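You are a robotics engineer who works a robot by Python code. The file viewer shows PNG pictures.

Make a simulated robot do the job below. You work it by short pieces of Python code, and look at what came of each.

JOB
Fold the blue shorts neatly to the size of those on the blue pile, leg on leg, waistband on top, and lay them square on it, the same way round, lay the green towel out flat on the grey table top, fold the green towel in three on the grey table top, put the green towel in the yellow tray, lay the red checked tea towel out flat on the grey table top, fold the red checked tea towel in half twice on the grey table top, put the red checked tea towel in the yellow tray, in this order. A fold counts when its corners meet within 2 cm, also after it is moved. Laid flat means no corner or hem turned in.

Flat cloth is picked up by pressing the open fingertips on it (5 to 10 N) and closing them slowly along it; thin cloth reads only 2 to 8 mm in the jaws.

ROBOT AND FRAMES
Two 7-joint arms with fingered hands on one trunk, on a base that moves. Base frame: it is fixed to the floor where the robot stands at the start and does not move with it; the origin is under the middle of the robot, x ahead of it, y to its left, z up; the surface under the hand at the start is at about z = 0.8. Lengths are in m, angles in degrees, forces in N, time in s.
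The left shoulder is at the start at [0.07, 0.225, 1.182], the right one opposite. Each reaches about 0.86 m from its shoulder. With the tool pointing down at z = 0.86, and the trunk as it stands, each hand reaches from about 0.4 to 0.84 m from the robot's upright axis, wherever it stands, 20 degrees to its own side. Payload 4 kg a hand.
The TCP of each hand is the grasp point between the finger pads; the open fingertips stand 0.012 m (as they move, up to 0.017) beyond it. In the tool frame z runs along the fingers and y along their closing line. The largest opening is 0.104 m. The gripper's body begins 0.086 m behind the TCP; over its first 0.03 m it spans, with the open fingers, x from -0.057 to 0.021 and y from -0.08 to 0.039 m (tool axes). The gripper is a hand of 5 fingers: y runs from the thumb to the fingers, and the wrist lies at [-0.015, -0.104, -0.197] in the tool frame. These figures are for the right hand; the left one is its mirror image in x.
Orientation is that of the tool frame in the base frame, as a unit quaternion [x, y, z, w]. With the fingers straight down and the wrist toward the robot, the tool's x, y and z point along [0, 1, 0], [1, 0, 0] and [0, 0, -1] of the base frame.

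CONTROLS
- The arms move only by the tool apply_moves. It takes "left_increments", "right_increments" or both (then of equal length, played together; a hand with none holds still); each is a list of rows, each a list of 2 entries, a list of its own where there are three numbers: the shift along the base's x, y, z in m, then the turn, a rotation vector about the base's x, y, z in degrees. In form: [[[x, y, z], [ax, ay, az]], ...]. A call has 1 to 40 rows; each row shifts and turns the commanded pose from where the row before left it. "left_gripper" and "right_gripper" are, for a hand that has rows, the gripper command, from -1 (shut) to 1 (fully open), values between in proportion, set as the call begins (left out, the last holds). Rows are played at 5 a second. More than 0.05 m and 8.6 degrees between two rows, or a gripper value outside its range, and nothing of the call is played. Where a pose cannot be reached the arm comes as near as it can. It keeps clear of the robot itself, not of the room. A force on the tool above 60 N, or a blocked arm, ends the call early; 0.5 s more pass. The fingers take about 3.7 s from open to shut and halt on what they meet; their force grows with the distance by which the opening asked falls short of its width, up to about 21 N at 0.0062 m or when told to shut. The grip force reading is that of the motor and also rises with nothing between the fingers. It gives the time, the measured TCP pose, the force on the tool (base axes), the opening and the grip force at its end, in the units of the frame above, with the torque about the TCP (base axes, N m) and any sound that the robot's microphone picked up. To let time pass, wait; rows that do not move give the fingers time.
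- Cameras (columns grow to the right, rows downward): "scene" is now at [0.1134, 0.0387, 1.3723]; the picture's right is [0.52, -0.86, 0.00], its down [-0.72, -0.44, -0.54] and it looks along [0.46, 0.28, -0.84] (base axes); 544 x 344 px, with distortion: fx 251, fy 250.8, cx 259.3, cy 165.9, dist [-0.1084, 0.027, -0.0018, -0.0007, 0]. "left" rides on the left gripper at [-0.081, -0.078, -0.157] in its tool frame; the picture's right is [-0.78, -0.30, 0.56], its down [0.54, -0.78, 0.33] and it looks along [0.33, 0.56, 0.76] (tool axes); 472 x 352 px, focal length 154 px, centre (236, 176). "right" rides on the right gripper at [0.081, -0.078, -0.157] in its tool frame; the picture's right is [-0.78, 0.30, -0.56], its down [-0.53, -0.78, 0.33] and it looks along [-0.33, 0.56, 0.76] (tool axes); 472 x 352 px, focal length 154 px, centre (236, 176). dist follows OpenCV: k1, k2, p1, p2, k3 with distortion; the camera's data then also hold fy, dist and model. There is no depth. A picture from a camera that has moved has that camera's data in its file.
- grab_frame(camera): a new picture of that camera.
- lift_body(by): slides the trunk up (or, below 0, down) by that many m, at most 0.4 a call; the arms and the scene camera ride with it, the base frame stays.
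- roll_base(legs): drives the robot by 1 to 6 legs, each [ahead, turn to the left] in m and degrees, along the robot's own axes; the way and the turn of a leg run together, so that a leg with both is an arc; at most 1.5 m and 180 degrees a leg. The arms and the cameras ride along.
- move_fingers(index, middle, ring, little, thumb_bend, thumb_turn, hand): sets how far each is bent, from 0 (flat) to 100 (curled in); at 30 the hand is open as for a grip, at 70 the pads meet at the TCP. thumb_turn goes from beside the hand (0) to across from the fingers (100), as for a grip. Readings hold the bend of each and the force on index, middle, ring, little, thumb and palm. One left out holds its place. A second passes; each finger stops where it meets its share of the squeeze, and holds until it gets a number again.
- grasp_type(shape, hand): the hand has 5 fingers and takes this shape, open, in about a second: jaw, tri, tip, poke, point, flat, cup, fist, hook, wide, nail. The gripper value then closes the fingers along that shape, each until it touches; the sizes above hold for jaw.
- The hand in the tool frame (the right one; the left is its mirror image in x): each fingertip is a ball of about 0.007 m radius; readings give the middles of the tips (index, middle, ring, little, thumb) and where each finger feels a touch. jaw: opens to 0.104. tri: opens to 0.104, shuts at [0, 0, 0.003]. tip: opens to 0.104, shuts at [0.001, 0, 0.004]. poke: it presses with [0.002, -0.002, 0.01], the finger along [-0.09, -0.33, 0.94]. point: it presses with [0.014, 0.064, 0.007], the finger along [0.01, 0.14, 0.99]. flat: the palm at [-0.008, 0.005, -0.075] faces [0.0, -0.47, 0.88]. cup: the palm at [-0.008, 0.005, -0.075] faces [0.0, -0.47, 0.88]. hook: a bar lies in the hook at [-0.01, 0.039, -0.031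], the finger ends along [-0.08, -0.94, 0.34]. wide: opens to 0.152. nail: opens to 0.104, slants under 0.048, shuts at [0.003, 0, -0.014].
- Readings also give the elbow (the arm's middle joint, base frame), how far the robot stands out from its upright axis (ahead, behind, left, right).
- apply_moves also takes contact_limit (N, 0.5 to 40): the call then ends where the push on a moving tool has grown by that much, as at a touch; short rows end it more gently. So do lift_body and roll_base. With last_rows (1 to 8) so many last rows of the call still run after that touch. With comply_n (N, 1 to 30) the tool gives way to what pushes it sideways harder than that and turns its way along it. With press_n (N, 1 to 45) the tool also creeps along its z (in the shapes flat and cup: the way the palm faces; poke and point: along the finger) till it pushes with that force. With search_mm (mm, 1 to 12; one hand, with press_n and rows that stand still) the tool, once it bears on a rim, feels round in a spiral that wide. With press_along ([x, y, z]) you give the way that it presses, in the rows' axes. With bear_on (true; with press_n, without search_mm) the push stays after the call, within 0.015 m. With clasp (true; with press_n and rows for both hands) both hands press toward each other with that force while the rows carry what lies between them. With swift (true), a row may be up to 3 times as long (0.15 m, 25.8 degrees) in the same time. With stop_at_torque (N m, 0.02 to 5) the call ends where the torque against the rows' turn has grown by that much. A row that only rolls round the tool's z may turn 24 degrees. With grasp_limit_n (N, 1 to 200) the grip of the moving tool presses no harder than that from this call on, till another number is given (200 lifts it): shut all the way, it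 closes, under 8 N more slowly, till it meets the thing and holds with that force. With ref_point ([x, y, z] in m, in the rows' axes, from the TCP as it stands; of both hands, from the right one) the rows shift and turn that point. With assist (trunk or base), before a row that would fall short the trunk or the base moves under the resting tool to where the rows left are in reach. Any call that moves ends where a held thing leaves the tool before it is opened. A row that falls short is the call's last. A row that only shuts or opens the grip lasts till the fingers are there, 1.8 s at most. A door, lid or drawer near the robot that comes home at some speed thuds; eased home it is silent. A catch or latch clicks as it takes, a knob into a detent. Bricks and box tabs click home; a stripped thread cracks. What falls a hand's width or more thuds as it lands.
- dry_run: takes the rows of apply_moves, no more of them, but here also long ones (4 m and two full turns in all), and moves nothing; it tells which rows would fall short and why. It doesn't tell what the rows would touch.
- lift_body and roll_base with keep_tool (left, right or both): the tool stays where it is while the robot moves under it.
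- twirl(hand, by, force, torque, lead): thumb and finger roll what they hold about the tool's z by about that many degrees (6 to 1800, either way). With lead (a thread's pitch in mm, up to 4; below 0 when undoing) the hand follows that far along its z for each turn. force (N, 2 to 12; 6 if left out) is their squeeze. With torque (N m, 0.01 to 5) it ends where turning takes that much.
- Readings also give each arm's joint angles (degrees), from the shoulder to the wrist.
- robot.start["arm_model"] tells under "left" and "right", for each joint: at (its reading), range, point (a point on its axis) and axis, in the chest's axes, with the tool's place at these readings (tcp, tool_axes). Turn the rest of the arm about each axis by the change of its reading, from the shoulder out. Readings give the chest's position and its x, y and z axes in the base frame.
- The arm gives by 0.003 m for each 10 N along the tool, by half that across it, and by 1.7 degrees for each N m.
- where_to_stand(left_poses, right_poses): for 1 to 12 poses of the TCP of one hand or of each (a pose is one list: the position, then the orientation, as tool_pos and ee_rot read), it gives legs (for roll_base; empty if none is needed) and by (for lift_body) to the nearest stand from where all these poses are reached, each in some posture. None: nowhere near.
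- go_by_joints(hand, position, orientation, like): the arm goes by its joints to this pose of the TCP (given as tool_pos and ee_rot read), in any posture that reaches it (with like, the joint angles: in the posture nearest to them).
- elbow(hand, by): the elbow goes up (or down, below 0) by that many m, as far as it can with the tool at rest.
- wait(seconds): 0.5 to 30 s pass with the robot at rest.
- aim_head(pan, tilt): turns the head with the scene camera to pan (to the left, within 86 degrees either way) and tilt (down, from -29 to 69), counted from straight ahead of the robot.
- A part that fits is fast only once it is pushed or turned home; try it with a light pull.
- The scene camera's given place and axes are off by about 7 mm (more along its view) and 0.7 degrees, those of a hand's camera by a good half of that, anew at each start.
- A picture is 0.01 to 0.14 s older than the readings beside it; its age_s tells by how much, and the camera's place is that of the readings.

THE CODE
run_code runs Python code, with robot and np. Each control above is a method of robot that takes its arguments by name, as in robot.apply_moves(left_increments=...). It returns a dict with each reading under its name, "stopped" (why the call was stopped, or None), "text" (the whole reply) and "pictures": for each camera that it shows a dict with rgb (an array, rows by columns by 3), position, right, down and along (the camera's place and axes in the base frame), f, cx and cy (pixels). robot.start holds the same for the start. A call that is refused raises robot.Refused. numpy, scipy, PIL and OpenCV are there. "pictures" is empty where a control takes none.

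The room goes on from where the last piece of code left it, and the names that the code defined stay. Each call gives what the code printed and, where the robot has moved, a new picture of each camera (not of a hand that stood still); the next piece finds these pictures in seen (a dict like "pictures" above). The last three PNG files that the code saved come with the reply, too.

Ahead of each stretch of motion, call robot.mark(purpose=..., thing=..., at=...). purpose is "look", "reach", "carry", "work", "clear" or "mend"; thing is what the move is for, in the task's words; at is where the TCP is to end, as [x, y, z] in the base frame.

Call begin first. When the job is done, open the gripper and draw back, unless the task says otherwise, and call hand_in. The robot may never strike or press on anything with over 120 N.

Request:
begin()

```text
The code runs in /workdir/runs/start0.
time: 0.0
left_tool_pos: [0.3264, 0.3987, 1.1106]
left_ee_rot: [0.707, 0.707, 0.001, -0.001]
left_force: [0.0, 0.0, 0.0]
left_wrist_torque: [0.0, 0.0, 0.0]
left_gripper_width: 0.1037
left_grip_force: 0.0
left_shape: jaw
left_bend: [30.0, 30.0, 30.0, 30.0, 30.0, 97.0]
left_finger forces: [0.0, 0.0, 0.1, 0.0, 0.0, 0.0]
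left_fingertips: [[-0.0059, 0.0579, 0.003], [0.0116, 0.059, 0.0042], [0.0276, 0.0609, 0.0001], [0.043, 0.0572, -0.0189], [-0.0005, -0.06, 0.0025]]
left_joint angles: [61.6, 123.2, -41.9, 136.9, 103.0, -60.1, 24.6]
left_elbow: [-0.072, 0.509, 1.275]
right_tool_pos: [0.4353, 0.0708, 1.0964]
right_ee_rot: [0.706, 0.708, 0.0, 0.0]
right_force: [0.0, 0.0, 0.0]
right_wrist_torque: [0.0, 0.0, 0.0]
right_gripper_width: 0.1037
right_grip_force: 0.1
right_shape: jaw
right_bend: [30.0, 30.0, 30.0, 30.0, 30.0, 97.0]
right_finger forces: [0.0, 0.0, 0.1, 0.0, 0.0, 0.0]
right_fingertips: [[0.0065, 0.0577, 0.003], [-0.0113, 0.0588, 0.0036], [-0.0278, 0.0592, 0.0007], [-0.0433, 0.0578, -0.0191], [0.0006, -0.0594, 0.0016]]
right_joint angles: [110.0, 8.0, -87.1, 110.2, -105.6, 96.1, -79.2]
right_elbow: [0.379, -0.251, 1.295]
trunk travel left (down, up): [-0.677, 0.263]
robot x, y, heading: [0.0004, 0.0001, -0.1]
stands out: [0.51, 0.27, 0.58, 0.31]
chest position: [0.0001, 0.0002, 1.1816]
chest axes: [[1.0, 0.0, -0.0001], [0.0, 1.0, -0.0002], [0.0001, 0.0002, 1.0]]
head pan, tilt: [31.2, 57.4]
at 0 s; pictures: scene, right, left
```

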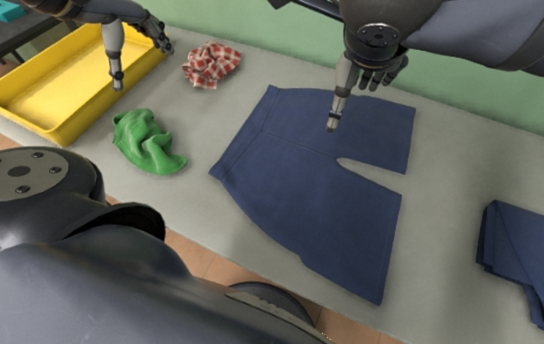

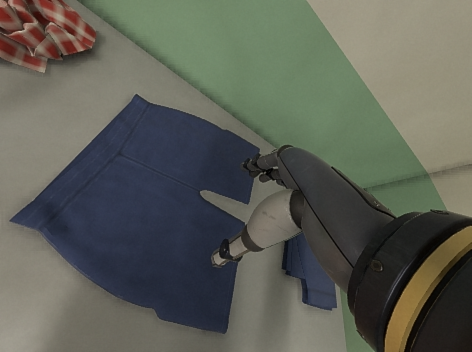

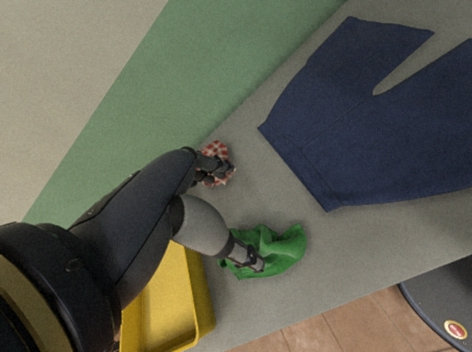

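```python
import cv2, json
from PIL import Image
print(robot.start.keys())
for k,v in robot.start['pictures'].items():
    print(k, {a:(b if a!='rgb' else b.shape) for a,b in v.items()})
print(robot.start['arm_model'])
def save(p,name,s=2):
    im=p['rgb'] if isinstance(p,dict) else p
    im=cv2.resize(np.asarray(im),None,fx=s,fy=s,interpolation=cv2.INTER_CUBIC)
    Image.fromarray(im).save(name)
save(robot.start['pictures']['scene'],'s0.png',3)
print([m for m in dir(robot) if not m.startswith('_')])
```

```text
dict_keys(['stopped', 'text', 'time', 'left_tool_pos', 'left_ee_rot', 'left_force', 'left_wrist_torque', 'left_gripper_width', 'left_grip_force', 'left_shape', 'left_bend', 'left_finger forces', 'left_fingertips', 'left_joint angles', 'left_elbow', 'right_tool_pos', 'right_ee_rot', 'right_force', 'right_wrist_torque', 'right_gripper_width', 'right_grip_force', 'right_shape', 'right_bend', 'right_finger forces', 'right_fingertips', 'right_joint angles', 'right_elbow', 'trunk travel left (down, up)', 'robot x, y, heading', 'stands out', 'chest position', 'chest axes', 'head pan, tilt', 'pictures', 'arm_model'])
scene {'position': array([0.1134, 0.0387, 1.3723]), 'right': array([ 5.183e-01, -8.552e-01,  1.000e-04]), 'down': array([-0.7205, -0.4367, -0.5388]), 'along': array([ 0.4608,  0.2791, -0.8425]), 'f': 251.0, 'cx': 259.3, 'cy': 165.9, 'fy': 250.8, 'dist': array([-0.1084,  0.027 , -0.0018, -0.0007,  0.    ]), 'model': 'radial', 'age_s': 0.046, 'rgb': (344, 544, 3)}
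right {'position': array([0.3569, 0.1519, 1.2532]), 'right': array([ 0.2976, -0.7751,  0.5573]), 'down': array([-0.7758, -0.5365, -0.332 ]), 'along': array([ 0.5564, -0.3335, -0.7611]), 'f': 154.5, 'cx': 236.0, 'cy': 176.0, 'age_s': 0.017, 'rgb': (352, 472, 3)}
left {'position': array([0.2482, 0.3177, 1.2672]), 'right': array([-0.2958, -0.7753, -0.558 ]), 'down': array([-0.7768,  0.5352, -0.3319]), 'along': array([ 0.556 ,  0.3353, -0.7605]), 'f': 154.5, 'cx': 236.0, 'cy': 176.0, 'age_s': 0.019, 'rgb': (352, 472, 3)}
{'left': {'at': [61.63, 123.17, -41.91, 136.91, 102.96, -60.14, 24.59], 'range': [[-66.0, 170.0], [-23.0, 147.0], [-147.0, 147.0], [2.0, 144.0], [-164.0, 164.0], [-115.0, 115.0], [-172.0, 172.0]], 'point': [[0.0699, 0.1548, 0.0001], [0.0699, 0.2248, 0.0001], [0.0222, 0.3076, 0.0259], [-0.0721, 0.5083, 0.0937], [0.0258, 0.4892, 0.1105], [0.2217, 0.413, 0.1265], [0.2548, 0.413, 0.0826]], 'axis': [[0.0, -1.0, -0.0002], [0.4751, -0.0002, 0.8799], [0.4815, -0.837, -0.2601], [0.2307, 0.4074, -0.8836], [-0.9293, 0.3615, -0.076], [-0.3329, -0.9087, -0.2519], [-0.6016, -0.0011, 0.7988]], 'slides': [False, False, False, False, False, False, False], 'tcp': [0.3261, 0.3983, -0.0708], 'tool_axes': [[0.0005, 1.0, 0.0017], [1.0, -0.0005, -0.0003], [-0.0003, 0.0017, -1.0]]}, 'right': {'at': [110.02, 8.03, -87.08, 110.23, -105.65, 96.14, -79.16], 'range': [[-66.0, 170.0], [-23.0, 147.0], [-147.0, 147.0], [2.0, 144.0], [-164.0, 164.0], [-115.0, 115.0], [-172.0, 172.0]], 'point': [[0.0699, -0.1552, 0.0], [0.0699, -0.2252, 0.0], [0.162, -0.2391, 0.0336], [0.3791, -0.2516, 0.1138], [0.3761, -0.1505, 0.1181], [0.3307, 0.0553, 0.1124], [0.3638, 0.0553, 0.0684]], 'axis': [[0.0, -1.0, -0.0002], [0.3424, 0.0002, -0.9396], [0.9303, -0.1397, 0.339], [-0.3486, -0.0506, 0.9359], [-0.2151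, 0.9762, -0.0274], [-0.7844, -0.1894, -0.5906], [0.6014, 0.0005, -0.7989]], 'slides': [False, False, False, False, False, False, False], 'tcp': [0.435, 0.0704, -0.0849], 'tool_axes': [[-0.0013, 1.0, -0.0003], [1.0, 0.0013, -0.0005], [-0.0005, -0.0003, -1.0]]}}
['Refused', 'start']
at 0 s; pictures: s0.png
```

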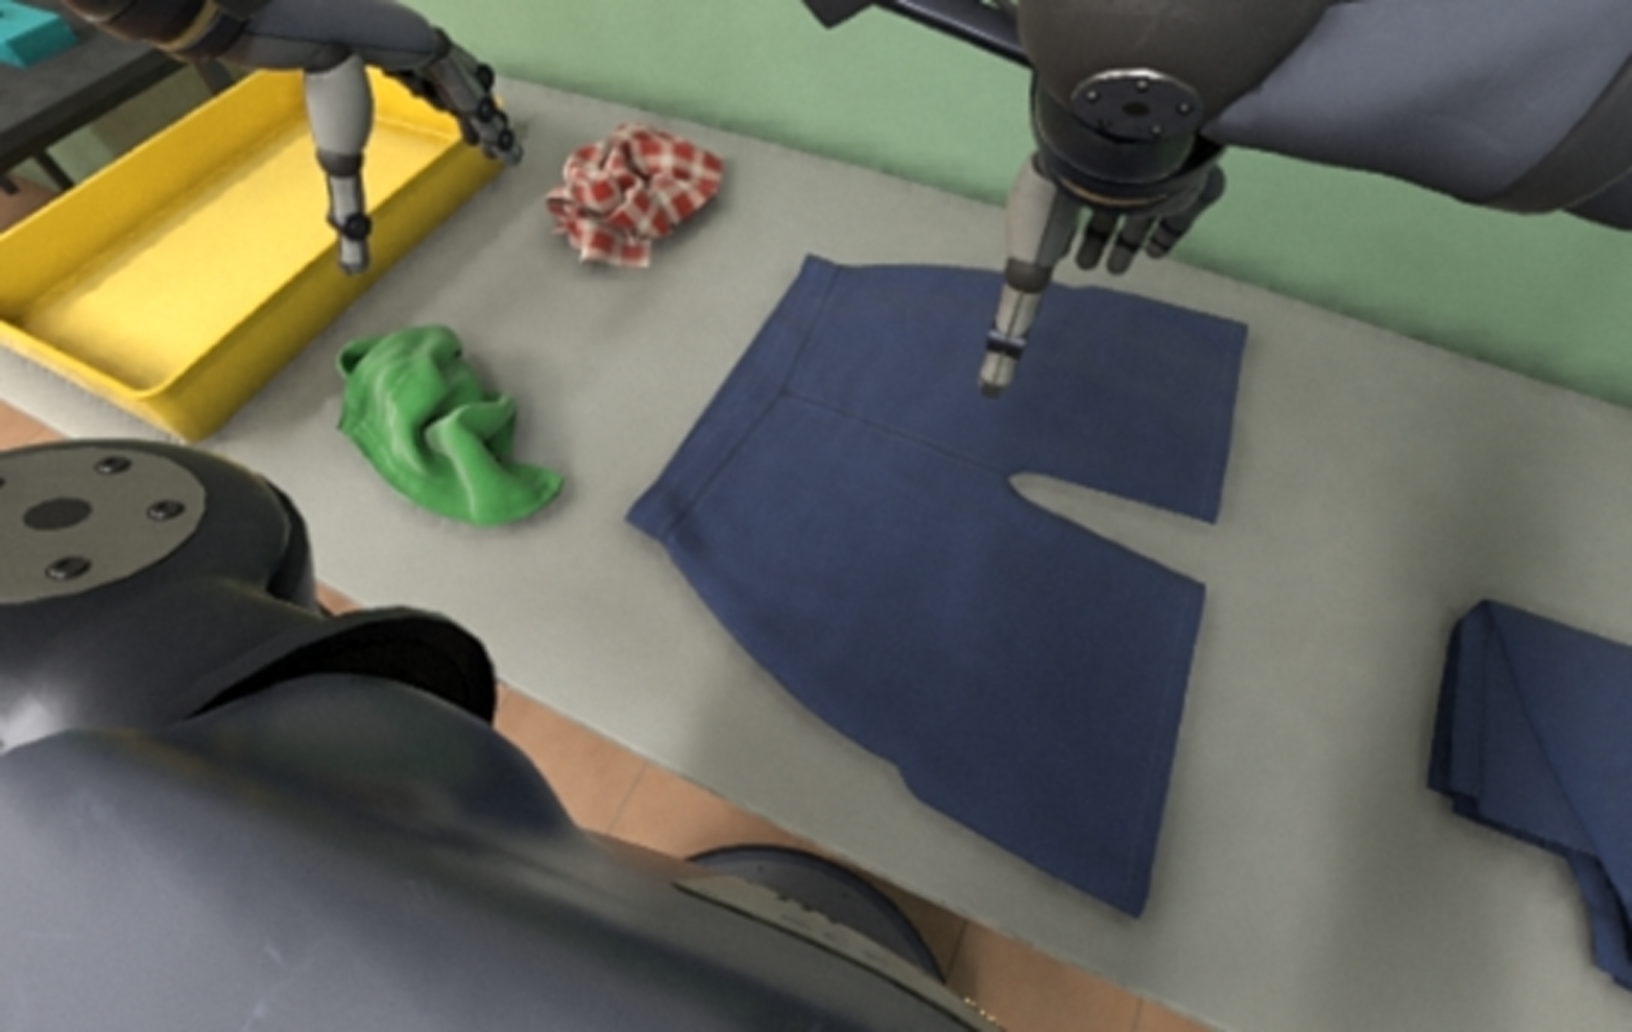

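```python
from scipy.spatial.transform import Rotation as Rot, Slerp
from PIL import ImageDraw
def Kd(p):
    K=np.array([[p['f'],0,p['cx']],[0,p.get('fy',p['f']),p['cy']],[0,0,1.]])
    d=np.array(p.get('dist',np.zeros(5)),float)
    R=np.array([p['right'],p['down'],p['along']],float)
    return K,d,R,np.array(p['position'],float)
def proj(p,X):
    K,d,R,c=Kd(p); X=np.asarray(X,float).reshape(-1,3)
    Y=(X-c)@R.T
    z=np.maximum(Y[:,2],1e-6)
    x=Y[:,0]/z;y=Y[:,1]/z;r2=x*x+y*y
    g=1+d[0]*r2+d[1]*r2**2+d[4]*r2**3
    xd=x*g+2*d[2]*x*y+d[3]*(r2+2*x*x); yd=y*g+d[2]*(r2+2*y*y)+2*d[3]*x*y
    uv=np.stack([K[0,0]*xd+K[0,2],K[1,1]*yd+K[1,2]],1)
    uv[Y[:,2]<=0.01]=-1e4
    return uv
def ray(p,uv):
    K,d,R,c=Kd(p); uv=np.asarray(uv,float).reshape(-1,1,2)
    n=cv2.undistortPointsIter(uv,K,d,None,None,(3,50,1e-9)).reshape(-1,2)
    D=np.c_[n,np.ones(len(n))]@R
    return c,D/np.linalg.norm(D,axis=1,keepdims=True)
def back(p,uv,z=0.8):
    c,D=ray(p,uv)
    return c+D*((z-c[2])/D[:,2])[:,None]
def tri(obs):
    A=np.zeros((3,3));b=np.zeros(3);L=[]
    for p,uv in obs:
        c,D=ray(p,uv);d=D[0];M=np.eye(3)-np.outer(d,d);A+=M;b+=M@c;L.append((c,M))
    X=np.linalg.solve(A,b)
    return X,[np.linalg.norm(M@(X-c)) for c,M in L]
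ZT=0.8
def ortho(p,xr=(0.15,0.9),yr=(-0.8,0.9),z=None,res=0.001,grid=0.05,name=None,marks=None,gain=1.0):
    z=ZT if z is None else z
    xs=np.arange(xr[1],xr[0],-res); ys=np.arange(yr[1],yr[0],-res)
    Yg,Xg=np.meshgrid(ys,xs)
    uv=proj(p,np.stack([Xg.ravel(),Yg.ravel(),np.full(Xg.size,z)],1)).astype(np.float32)
    im=cv2.remap(np.ascontiguousarray(p['rgb']),uv[:,0].reshape(Xg.shape),uv[:,1].reshape(Xg.shape),cv2.INTER_CUBIC)
    im=np.clip(im.astype(float)*gain,0,255).astype(np.uint8)
    if name:
        o=im.copy()
        if grid:
            g=o.copy()
            for x in np.arange(np.ceil(xr[0]/grid)*grid,xr[1],grid):
                r=int(round((xr[1]-x)/res)); cv2.line(g,(0,r),(o.shape[1],r),(255,255,255),1)
            for y in np.arange(np.ceil(yr[0]/grid)*grid,yr[1],grid):
                c=int(round((yr[1]-y)/res)); cv2.line(g,(c,0),(c,o.shape[0]),(255,255,255),1)
            o=cv2.addWeighted(o,0.8,g,0.2,0)
            for x in np.arange(np.ceil(xr[0]/grid)*grid,xr[1],grid):
                r=int(round((xr[1]-x)/res)); cv2.putText(o,'%.2f'%x,(2,r-2),0,0.4,(255,255,0),1,cv2.LINE_AA)
            for y in np.arange(np.ceil(yr[0]/grid)*grid,yr[1],grid):
                c=int(round((yr[1]-y)/res)); cv2.putText(o,'%.2f'%y,(c+2,12),0,0.4,(255,255,0),1,cv2.LINE_AA)
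        if marks is not None:
            for m in marks:
                cv2.circle(o,(int(round((yr[1]-m[1])/res)),int(round((xr[1]-m[0])/res))),3,(255,0,255),-1)
        Image.fromarray(o).save(name)
    return im
np.set_printoptions(precision=4,suppress=True,linewidth=160)
S0=robot.start['pictures']
ortho(S0['scene'],name='o0.png',res=0.0012)
robot.mark(purpose='look',thing='blue pile',at=[0.4353,0.0708,1.0964])
r=robot.aim_head(pan=-30,tilt=57)
print(r['text'])
S1=robot.grab_frame(camera='scene')
print(S1.keys())
```

```text
time: 1.7
left_tool_pos: [0.3263, 0.3987, 1.1106]
left_ee_rot: [0.707, 0.707, 0.001, -0.001]
left_force: [-0.1, 0.0, 0.0]
left_wrist_torque: [0.0, -0.01, 0.0]
left_gripper_width: 0.1037
left_grip_force: 0.1
left_shape: jaw
left_bend: [30.0, 30.0, 30.0, 30.0, 30.0, 97.0]
left_finger forces: [0.1, 0.1, 0.0, 0.0, 0.0, 0.0]
left_fingertips: [[-0.0059, 0.0579, 0.003], [0.0116, 0.059, 0.0042], [0.0276, 0.0609, 0.0001], [0.043, 0.0572, -0.0189], [-0.0005, -0.06, 0.0025]]
left_joint angles: [61.6, 123.2, -41.9, 136.9, 103.0, -60.1, 24.6]
left_elbow: [-0.072, 0.509, 1.275]
right_tool_pos: [0.4353, 0.0708, 1.0964]
right_ee_rot: [0.706, 0.708, 0.0, 0.0]
right_force: [-0.1, 0.0, 0.0]
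right_wrist_torque: [0.0, 0.0, -0.01]
right_gripper_width: 0.1037
right_grip_force: 0.1
right_shape: jaw
right_bend: [30.0, 30.0, 30.0, 30.0, 30.0, 97.0]
right_finger forces: [0.0, 0.1, 0.1, 0.0, 0.0, 0.1]
right_fingertips: [[0.0065, 0.0577, 0.003], [-0.0113, 0.0588, 0.0036], [-0.0278, 0.0592, 0.0007], [-0.0433, 0.0578, -0.0191], [0.0006, -0.0594, 0.0016]]
right_joint angles: [110.0, 8.0, -87.1, 110.2, -105.6, 96.1, -79.2]
right_elbow: [0.379, -0.251, 1.295]
trunk travel left (down, up): [-0.677, 0.263]
robot x, y, heading: [0.0004, 0.0001, -0.1]
stands out: [0.51, 0.27, 0.58, 0.31]
chest position: [0.0001, 0.0002, 1.1816]
chest axes: [[1.0, 0.0, -0.0001], [0.0, 1.0, -0.0002], [0.0001, 0.0002, 1.0]]
head pan, tilt: [-30.0, 57.1]
dict_keys(['stopped', 'text', 'taken', 'pictures'])
at 2 s; pictures: scene, o0.png
```

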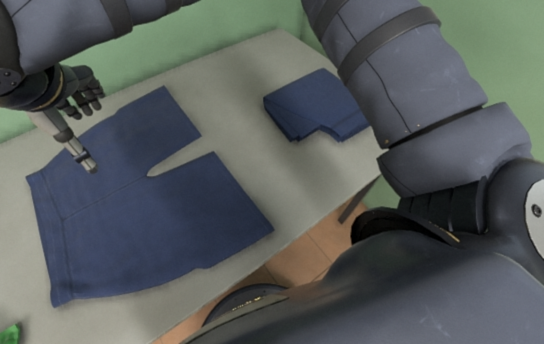

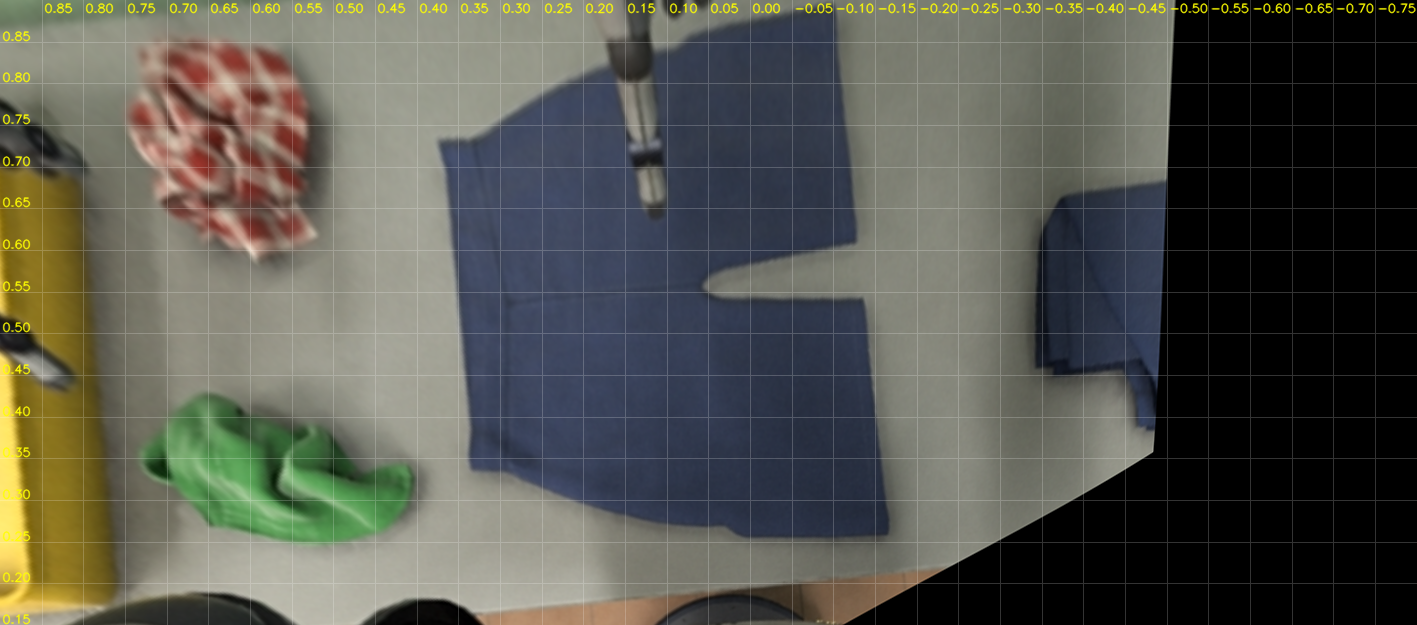

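```python
S1=S1['pictures']['scene']
print({a:(b if a!='rgb' else b.shape) for a,b in S1.items()})
save(S1,'s1.png',3); save(S0['right'],'r0.png',3); save(S0['left'],'l0.png',3)
```

```text
{'position': array([ 0.1145, -0.0369,  1.3727]), 'right': array([-0.5005, -0.8657,  0.0002]), 'down': array([-0.7267,  0.42  , -0.5436]), 'along': array([ 0.4705, -0.2722, -0.8394]), 'f': 251.0, 'cx': 259.3, 'cy': 165.9, 'fy': 250.8, 'dist': array([-0.1084,  0.027 , -0.0018, -0.0007,  0.    ]), 'model': 'radial', 'age_s': 0.015, 'rgb': (344, 544, 3)}
at 2 s; pictures: s1.png, r0.png, l0.png
```

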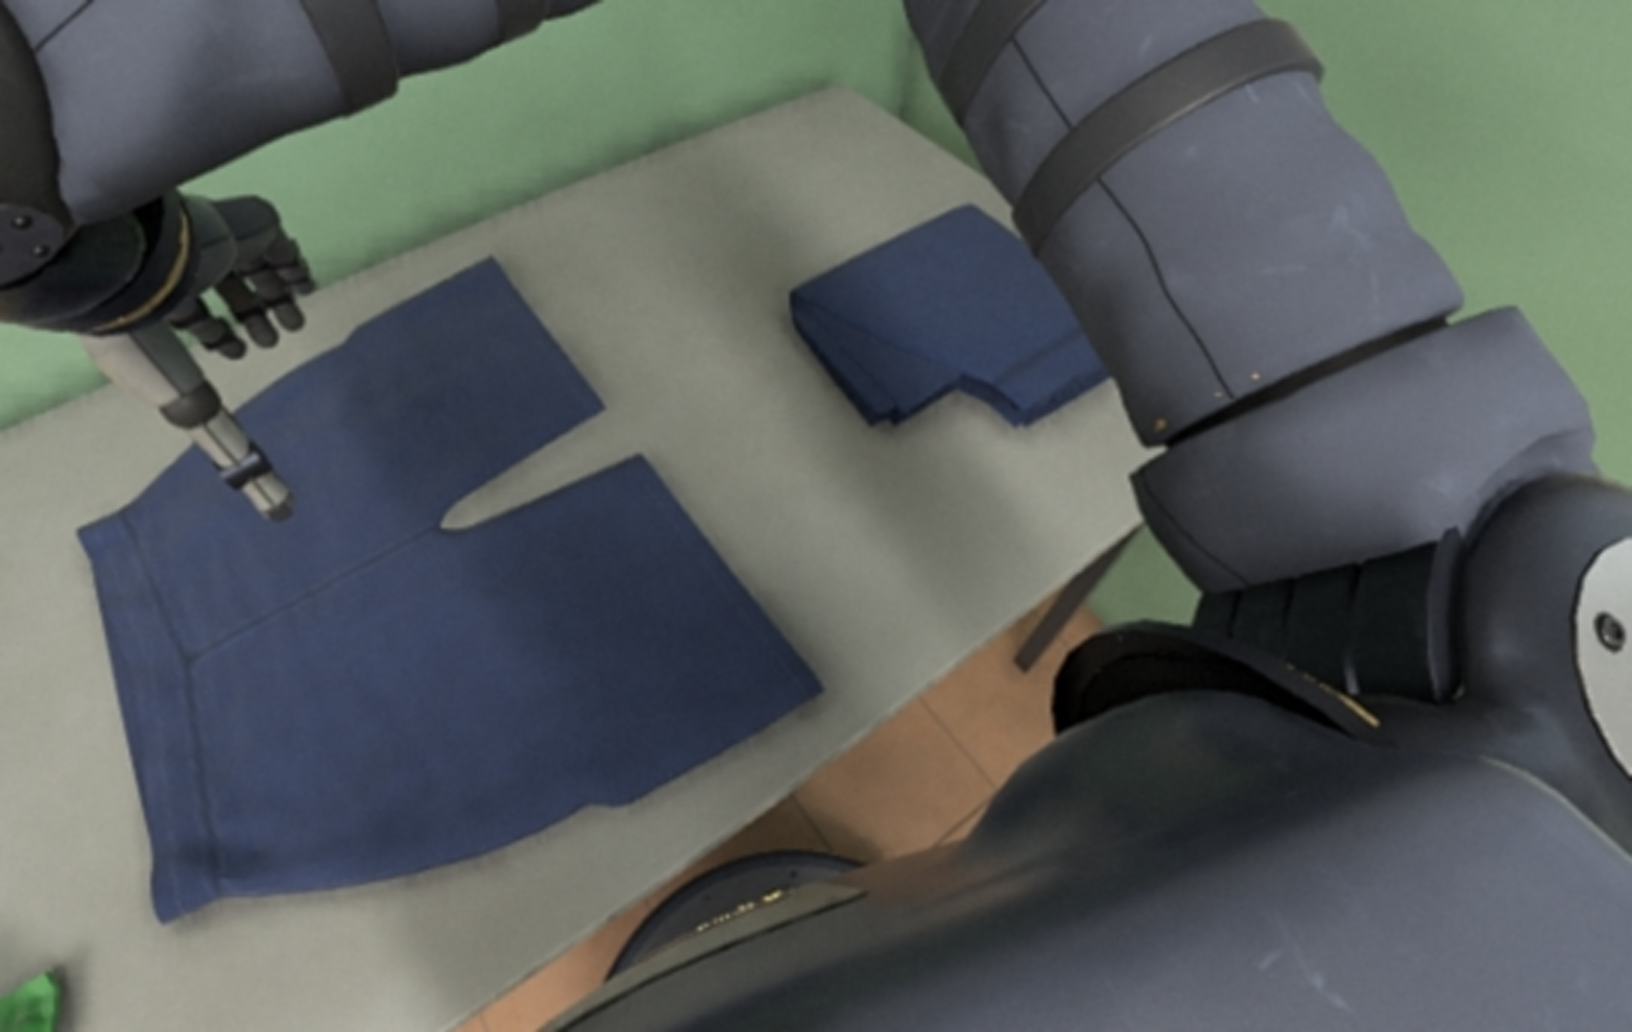

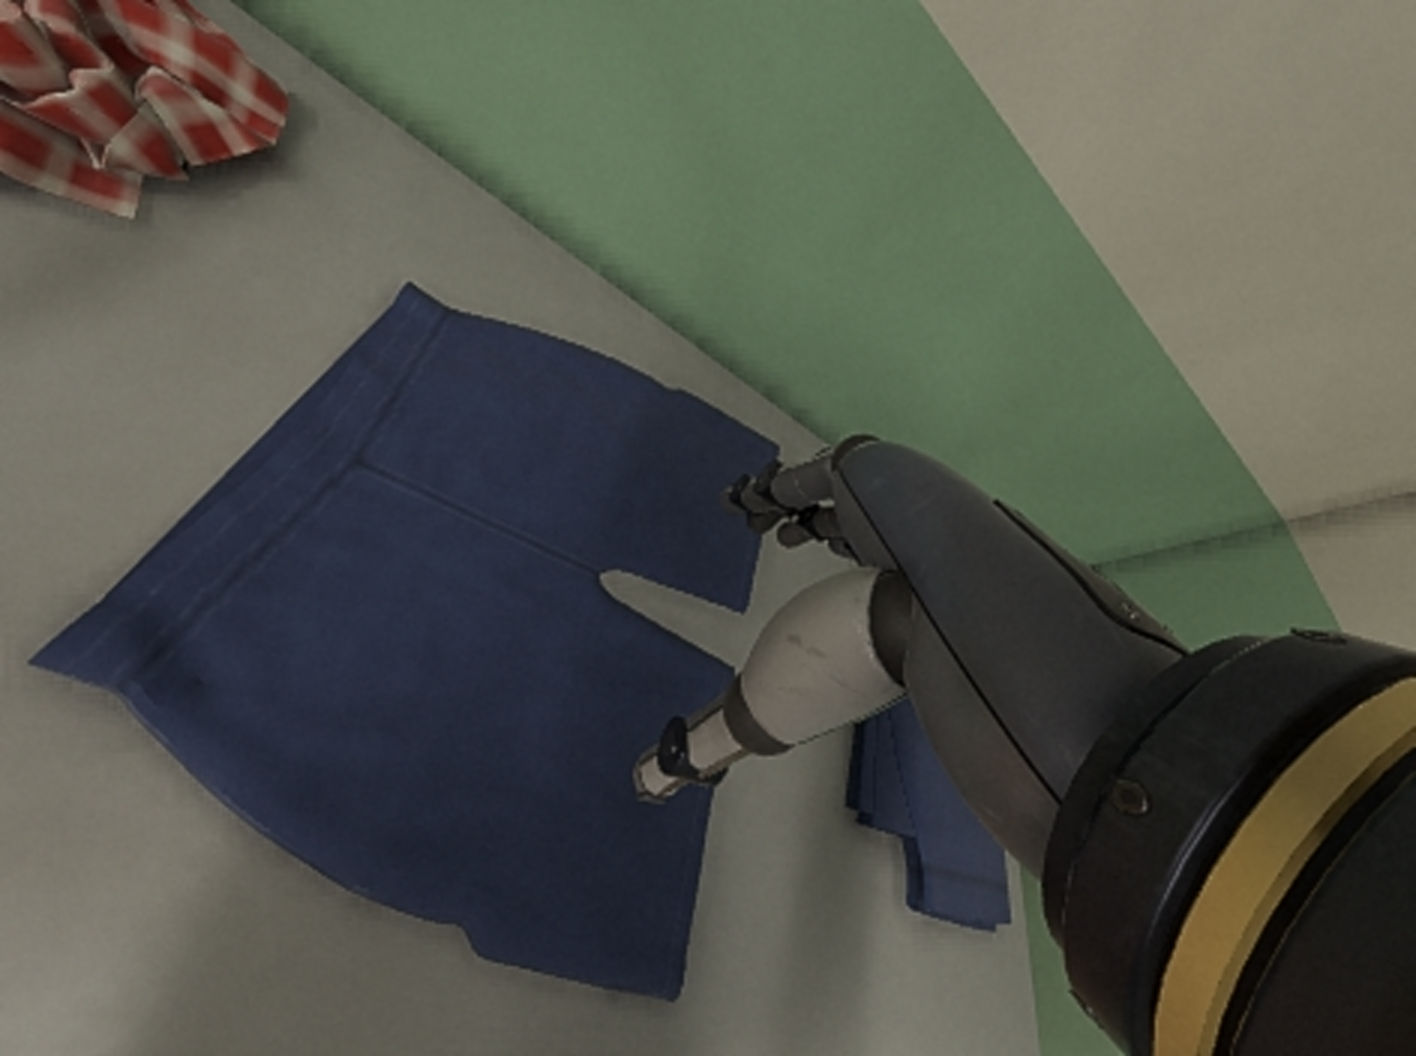

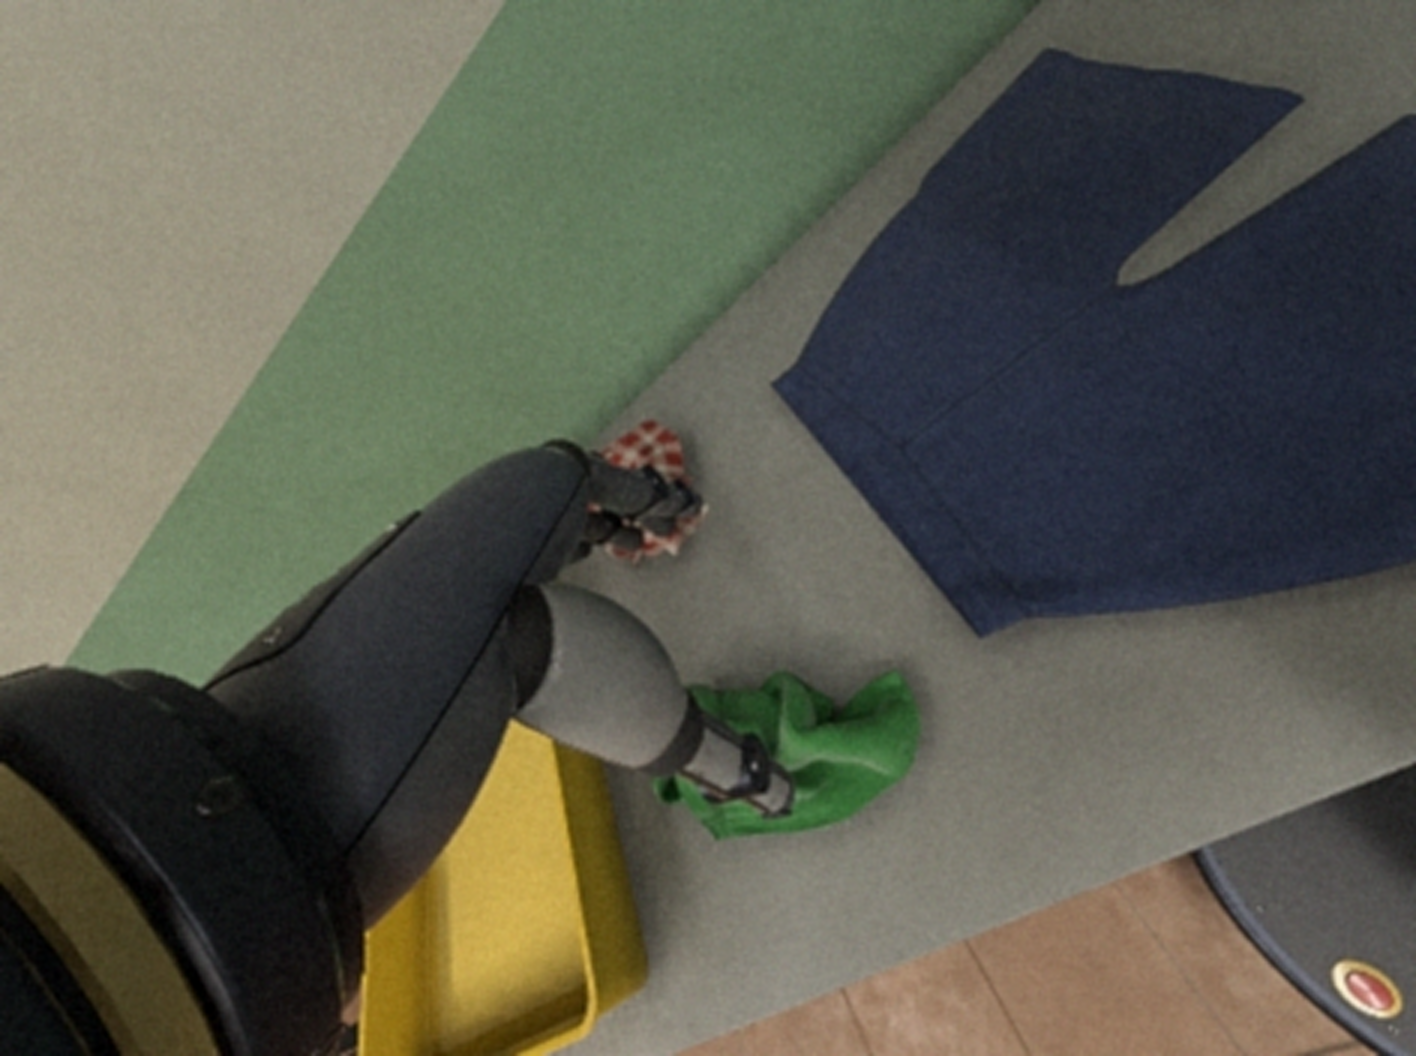

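```python
def u3(a,s=3): return ((np.array(a,float)+0.5)/s-0.5)
sc,rc,lc=S0['scene'],S0['right'],S0['left']
pts={
'waist_far':[(sc,(808,254)),(S1,(78,531)),(rc,(410,281)),(lc,(771,384))],
'waist_near':[(sc,(625,518)),(S1,(163,925)),(rc,(27,662)),(lc,(982,637))],
'hem_far_out':[(sc,(1248,325)),(S1,(492,256)),(rc,(779,446)),(lc,(1047,48))],
'hem_far_in':[(sc,(1216,523)),(S1,(606,408)),(rc,(745,613)),(lc,(1304,98))],
'hem_near_in':[(sc,(1205,586)),(S1,(640,453)),(lc,(1410,114))],
'hem_near_out':[(sc,(1141,918)),(S1,(824,690)),(rc,(678,1000))],
'crotch':[(sc,(1009,481)),(S1,(440,524)),(rc,(598,577)),(lc,(1117,282))],
'wb_mid':[(sc,(785,391)),(S1,(190,662)),(rc,(356,462)),(lc,(903,445))],
}
for k,o in pts.items():
    X,e=tri([(p,u3(u)) for p,u in o]); print(k,X,np.round(e,4))
    print('    ',[back(p,u3(u),0.8)[0][:2] for p,u in o])
ortho(S1,name='o1.png',xr=(0.15,1.05),yr=(-0.95,0.45),res=0.001,gain=1.3)
def crop(p,box,name,s=8,gain=1.0):
    im=p['rgb'][box[1]:box[3],box[0]:box[2]].astype(float)*gain
    save(np.clip(im,0,255).astype(np.uint8),name,s)
crop(S1,(250,55,385,155),'c1.png',10,1.8)
crop(rc,(270,215,350,325),'c2.png',10,2)
```

```text
waist_far [0.7071 0.3573 0.826 ] [0.0036 0.0014 0.0024 0.001 ]
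     [array([0.7306, 0.3733]), array([0.7374, 0.3764]), array([0.7315, 0.3699]), array([0.7334, 0.3587])]
waist_near [0.3279 0.3194 0.8265] [0.0018 0.002  0.0027 0.0038]
     [array([0.3378, 0.335 ]), array([0.3405, 0.3369]), array([0.3288, 0.3284]), array([0.3286, 0.319 ])]
hem_far_out [ 0.8579 -0.0949  0.8307] [0.0028 0.0018 0.0065 0.0043]
     [array([ 0.8952, -0.1015]), array([ 0.9007, -0.1001]), array([ 0.9002, -0.1083]), array([ 0.899 , -0.1282])]
hem_far_in [ 0.5972 -0.1244  0.8183] [0.0018 0.0007 0.0052 0.0046]
     [array([ 0.6111, -0.1285]), array([ 0.6137, -0.128 ]), array([ 0.6126, -0.1341]), array([ 0.6076, -0.1453])]
hem_near_in [ 0.5229 -0.1289  0.8254] [0.0011 0.0033 0.0025]
     [array([ 0.541 , -0.1356]), array([ 0.5459, -0.1346]), array([ 0.5356, -0.1528])]
hem_near_out [ 0.2583 -0.1615  0.8181] [0.0027 0.0017 0.0036]
     [array([ 0.2603, -0.1669]), array([ 0.263 , -0.1637]), array([ 0.2564, -0.178 ])]
crotch [0.5455 0.0548 0.8178] [0.0047 0.0045 0.0021 0.0016]
     [array([0.5534, 0.0561]), array([0.5651, 0.0567]), array([0.5544, 0.0527]), array([0.5566, 0.0428])]
wb_mid [0.5227 0.2776 0.8226] [0.0019 0.0017 0.0015 0.0018]
     [array([0.5384, 0.289 ]), array([0.5407, 0.2892]), array([0.533 , 0.2851]), array([0.5348, 0.2746])]
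at 2 s; pictures: o1.png, c1.png, c2.png
```

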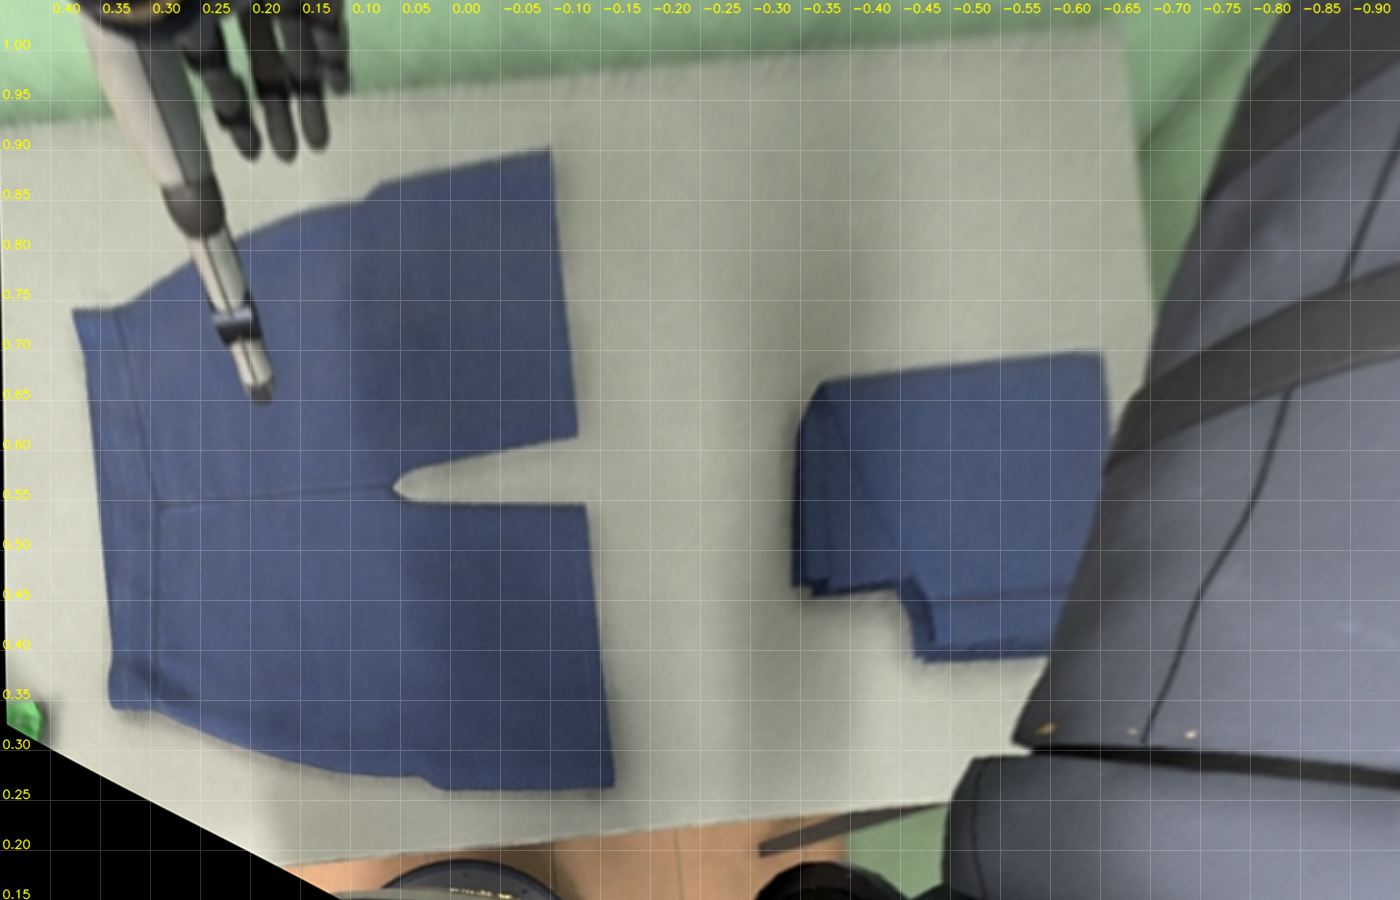

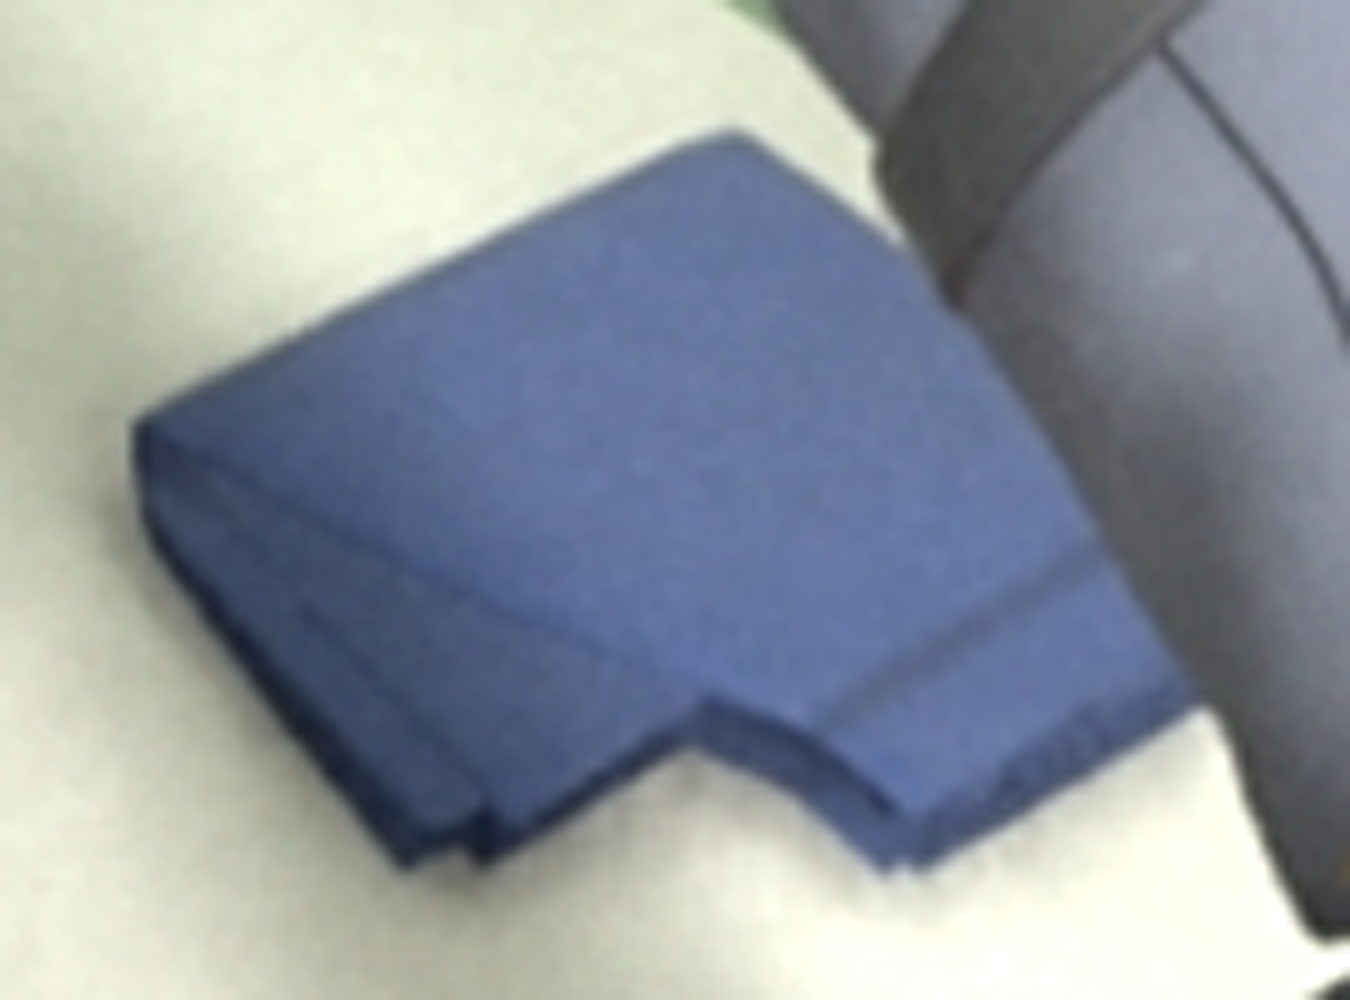

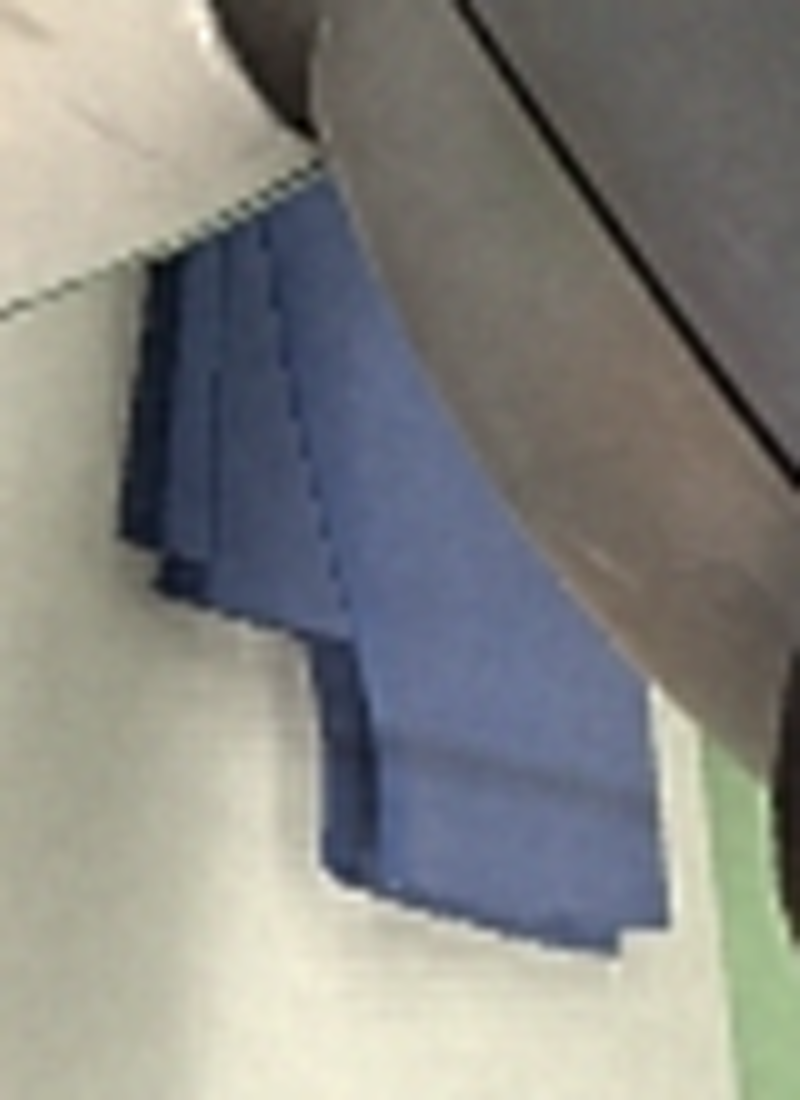

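```python
import os
print(os.cpu_count())
ZT=0.818
AM=robot.start['arm_model']
def fk(side,q,allp=False):
    m=AM[side]; R=np.eye(3); t=np.zeros(3); P=[];A=[]
    for i in range(7):
        a=np.array(m['axis'][i]);a=a/np.linalg.norm(a);p=np.array(m['point'][i])
        P.append(R@p+t);A.append(R@a)
        Ri=Rot.from_rotvec(a*np.radians(q[i]-m['at'][i])).as_matrix()
        t=R@(p-Ri@p)+t; R=R@Ri
    T=R@np.array(m['tcp'])+t; Rt=R@np.array(m['tool_axes']).T
    return (T,Rt,np.array(P),np.array(A)) if allp else (T,Rt)
for s in ['left','right']:
    T,Rt,P,A=fk(s,np.zeros(7),True); print(s,T,'\n',Rt,'\n',P,'\n',A)
R0=np.array([[0,1,0],[1,0,0],[0,0,-1.]]).T
def ori(yaw=0,pitch=0,roll=0):
    # yaw about base z; pitch>0: fingers point forward (along the hand heading); roll>0: fingers point to the left
    return Rot.from_euler('z',yaw,degrees=True).as_matrix()@Rot.from_euler('x',roll,degrees=True).as_matrix()@Rot.from_euler('y',-pitch,degrees=True).as_matrix()@R0
print(ori(0,30)[:,2],ori(0,0,30)[:,2])
pp={'wb_left':[(S1,(250+905/10,55+810/10)),(rc,(270+380/10,215+865/10))],
'notch':[(S1,(250+707/10,55+692/10)),(rc,(270+355/10,215+635/10))],
'hem_top':[(S1,(250+485/10,55+798/10)),(rc,(270+210/10,215+558/10))],
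'hem_low':[(S1,(250+405/10,55+870/10)),(rc,(270+120/10,215+540/10))],
'band':[(S1,(250+810/10,55+728/10)),(rc,(270+378/10,215+748/10))]}
for k,o in pp.items():
    print(k,tri([(p,np.array(u)-0.5) for p,u in o]))
```

```text
2
left [ 0.0346  0.2101 -0.8603] 
 [[-0.0001  0.7986 -0.6019]
 [ 1.      0.0003  0.0002]
 [ 0.0004 -0.6019 -0.7986]] 
 [[ 0.0699  0.1548  0.0001]
 [ 0.0699  0.2248  0.0001]
 [ 0.0699  0.2249 -0.0989]
 [ 0.0899  0.2249 -0.3299]
 [ 0.0699  0.225  -0.429 ]
 [ 0.0699  0.225  -0.6399]
 [ 0.0699  0.225  -0.6948]] 
 [[ 0.     -1.     -0.0002]
 [ 1.     -0.      0.0001]
 [ 0.     -0.0002  1.    ]
 [-0.0001 -1.     -0.0003]
 [ 0.0001 -0.0004  1.    ]
 [ 0.0001 -1.     -0.0004]
 [ 0.     -0.0004  1.    ]]
right [ 0.0345 -0.2099 -0.8604] 
 [[ 0.0001  0.7987 -0.6018]
 [ 1.      0.0001  0.0004]
 [ 0.0004 -0.6018 -0.7987]] 
 [[ 0.0699 -0.1552  0.    ]
 [ 0.0699 -0.2252 -0.    ]
 [ 0.07   -0.2252 -0.099 ]
 [ 0.09   -0.2252 -0.3299]
 [ 0.0699 -0.2251 -0.4292]
 [ 0.0698 -0.225  -0.64  ]
 [ 0.0698 -0.225  -0.6951]] 
 [[ 0.     -1.     -0.0002]
 [-1.      0.     -0.    ]
 [ 0.0001  0.0003 -1.    ]
 [ 0.     -1.     -0.0003]
 [ 0.0001  0.0003 -1.    ]
 [-0.     -1.     -0.0004]
 [ 0.0001  0.0004 -1.    ]]
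[ 0.5    0.    -0.866] [ 0.     0.5   -0.866]
wb_left (array([ 0.3926, -0.4612,  0.8323]), [np.float64(0.0007989558675165687), np.float64(0.0007989558675163744)])
notch (array([ 0.4572, -0.4402,  0.8325]), [np.float64(0.0019270835652633865), np.float64(0.0019270835652634402)])
hem_top (array([ 0.4592, -0.363 ,  0.8284]), [np.float64(0.0021164398642716273), np.float64(0.0021164398642714815)])
hem_low (array([ 0.4557, -0.335 ,  0.8141]), [np.float64(0.0003033727304600756), np.float64(0.00030337273046002807)])
band (array([ 0.4266, -0.4527,  0.8368]), [np.float64(0.0001888850016297253), np.float64(0.00018888500162964056)])
at 2 s; pictures: none, as the robot has not moved
```

```python
from scipy.optimize import least_squares
ST=dict(robot.start)
def upd(r):
    global ST
    for k,v in r.items():
        if k not in('pictures',): ST[k]=v
    return r
upd(r)
def pos(s): return np.array(ST[s+'_tool_pos'],float)
def rot(s): return Rot.from_quat(ST[s+'_ee_rot']).as_matrix()
def Rz(a): return Rot.from_euler('z',a,degrees=True).as_matrix()
def quat(R): return Rot.from_matrix(R).as_quat().tolist()
def wrist(s,p,R): return np.array(p)+R@np.array([-0.015 if s=='right' else 0.015,-0.104,-0.197])
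def shoulder(s,base):
    x,y,h,z=base
    return np.array([x,y,z])+Rz(h)@np.array([0.07,0.225 if s=='left' else -0.225,0])
def ext(s,p,R,base): return np.linalg.norm(wrist(s,p,R)-shoulder(s,base))
def ik(s,p,R,base,q0=None,w=0.002):
    x,y,h,z=base; Rb=Rz(h); pl=Rb.T@(np.array(p)-[x,y,z]); Rl=Rb.T@R
    rg=np.array(AM[s]['range']); q0=np.array(ST[s+'_joint angles'] if q0 is None else q0,float)
    q0=np.clip(q0,rg[:,0]+1.1,rg[:,1]-1.1)
    def f(q):
        T,Rt=fk(s,q); return np.r_[(T-pl),0.2*Rot.from_matrix(Rt@Rl.T).as_rotvec(),w*np.radians(q-q0)]
    o=least_squares(f,q0,bounds=(rg[:,0]+1,rg[:,1]-1),x_scale=50)
    return o.x,np.linalg.norm(o.fun[:6])
def mkrows(P,Rs):
    return [[(P[i+1]-P[i]).tolist(),np.degrees(Rot.from_matrix(Rs[i+1]@Rs[i].T).as_rotvec()).tolist()] for i in range(len(P)-1)]
def dry(**t):
    kw={}
    for s,w in t.items():
        kw[s+'_increments']=mkrows([pos(s)]+[np.array(a[0],float) for a in w],[rot(s)]+[a[1] for a in w])
    return robot.dry_run(**kw)['text']
print(dry(left=[((0.66,0.335,0.92),ori(6)),((0.675,0.335,0.828),ori(6))],right=[((0.76,-0.075,0.92),ori(6)),((0.825,-0.078,0.828),ori(6))]))
print(robot.where_to_stand(left_poses=[[0.675,0.335,0.828]+quat(ori(6))],right_poses=[[0.825,-0.078,0.828]+quat(ori(6))])['text'])
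print(dry(left=[((0.40,0.30,0.92),ori(6)),((0.345,0.30,0.828),ori(6))],right=[((0.4,-0.14,0.92),ori(6)),((0.28,-0.14,0.828),ori(6))]))
for b in [(0,0,0,1.182),(0.03,0,6,1.182),(0.03,0,10,1.182),(0.03,0,10,1.12),(0.0,0,15,1.12),(0.05,0,6,1.12)]:
    print(b,ext('left',(0.675,0.335,0.828),ori(6),b),ext('right',(0.825,-0.078,0.828),ori(6),b))
ortho(S0['left'],name='o1.png',xr=(-0.1,1.05),yr=(-0.3,1.2),res=0.0012,gain=1.3)
```

```text
right hand would fall short: row 2 (row 2: the arm is stretched; short by 0.057 m and 0.0 degrees; no clear posture reaches the last pose from here; it does with the base 0.1 m ahead and 0.0 to the left; with assist the robot looks for a place from which the rows are in reach)
left fingertips at the last pose, as now bent (base frame): [[0.733, 0.335, 0.825], [0.732, 0.352, 0.824], [0.732, 0.369, 0.828], [0.727, 0.384, 0.847], [0.616, 0.329, 0.826]]
right fingertips at the last pose, as now bent (base frame): [[0.882, -0.066, 0.825], [0.885, -0.083, 0.824], [0.886, -0.1, 0.828], [0.886, -0.115, 0.847], [0.766, -0.084, 0.826]]
legs: [[0.0, 26.6], [0.1677, 0.0], [0.0, -26.6]]
by: -0.1
left hand would fall short: row 1 (row 1: joint 4 at its end (1 is at the shoulder); short by 0.123 m and 3.0 degrees; another posture of the arm reaches the last pose; with assist the robot looks for a place from which the rows are in reach)
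right hand would fall short: row 2 (row 2: joint 4 at its end (1 is at the shoulder); short by 0.138 m and 0.0 degrees; the last pose is in reach with the trunk moved by 0.05 m; with assist the robot looks for a place from which the rows are in reach)
left fingertips at the last pose, as now bent (base frame): [[0.403, 0.3, 0.825], [0.402, 0.317, 0.824], [0.402, 0.334, 0.828], [0.397, 0.349, 0.847], [0.286, 0.294, 0.826]]
right fingertips at the last pose, as now bent (base frame): [[0.337, -0.128, 0.825], [0.34, -0.145, 0.824], [0.341, -0.162, 0.828], [0.341, -0.177, 0.847], [0.221, -0.146, 0.826]]
(0, 0, 0, 1.182) 0.536337099307609 0.6825906147852701
(0.03, 0, 6, 1.182) 0.5293828644174136 0.6303525218931202
(0.03, 0, 10, 1.182) 0.5440385807267907 0.6149680711642355
(0.03, 0, 10, 1.12) 0.5294846336950872 0.6021309895292387
(0.0, 0, 15, 1.12) 0.5779735198725413 0.6122785057173616
(0.05, 0, 6, 1.12) 0.49524342543753225 0.5984314608543138
at 2 s; pictures: scene, o1.png
```

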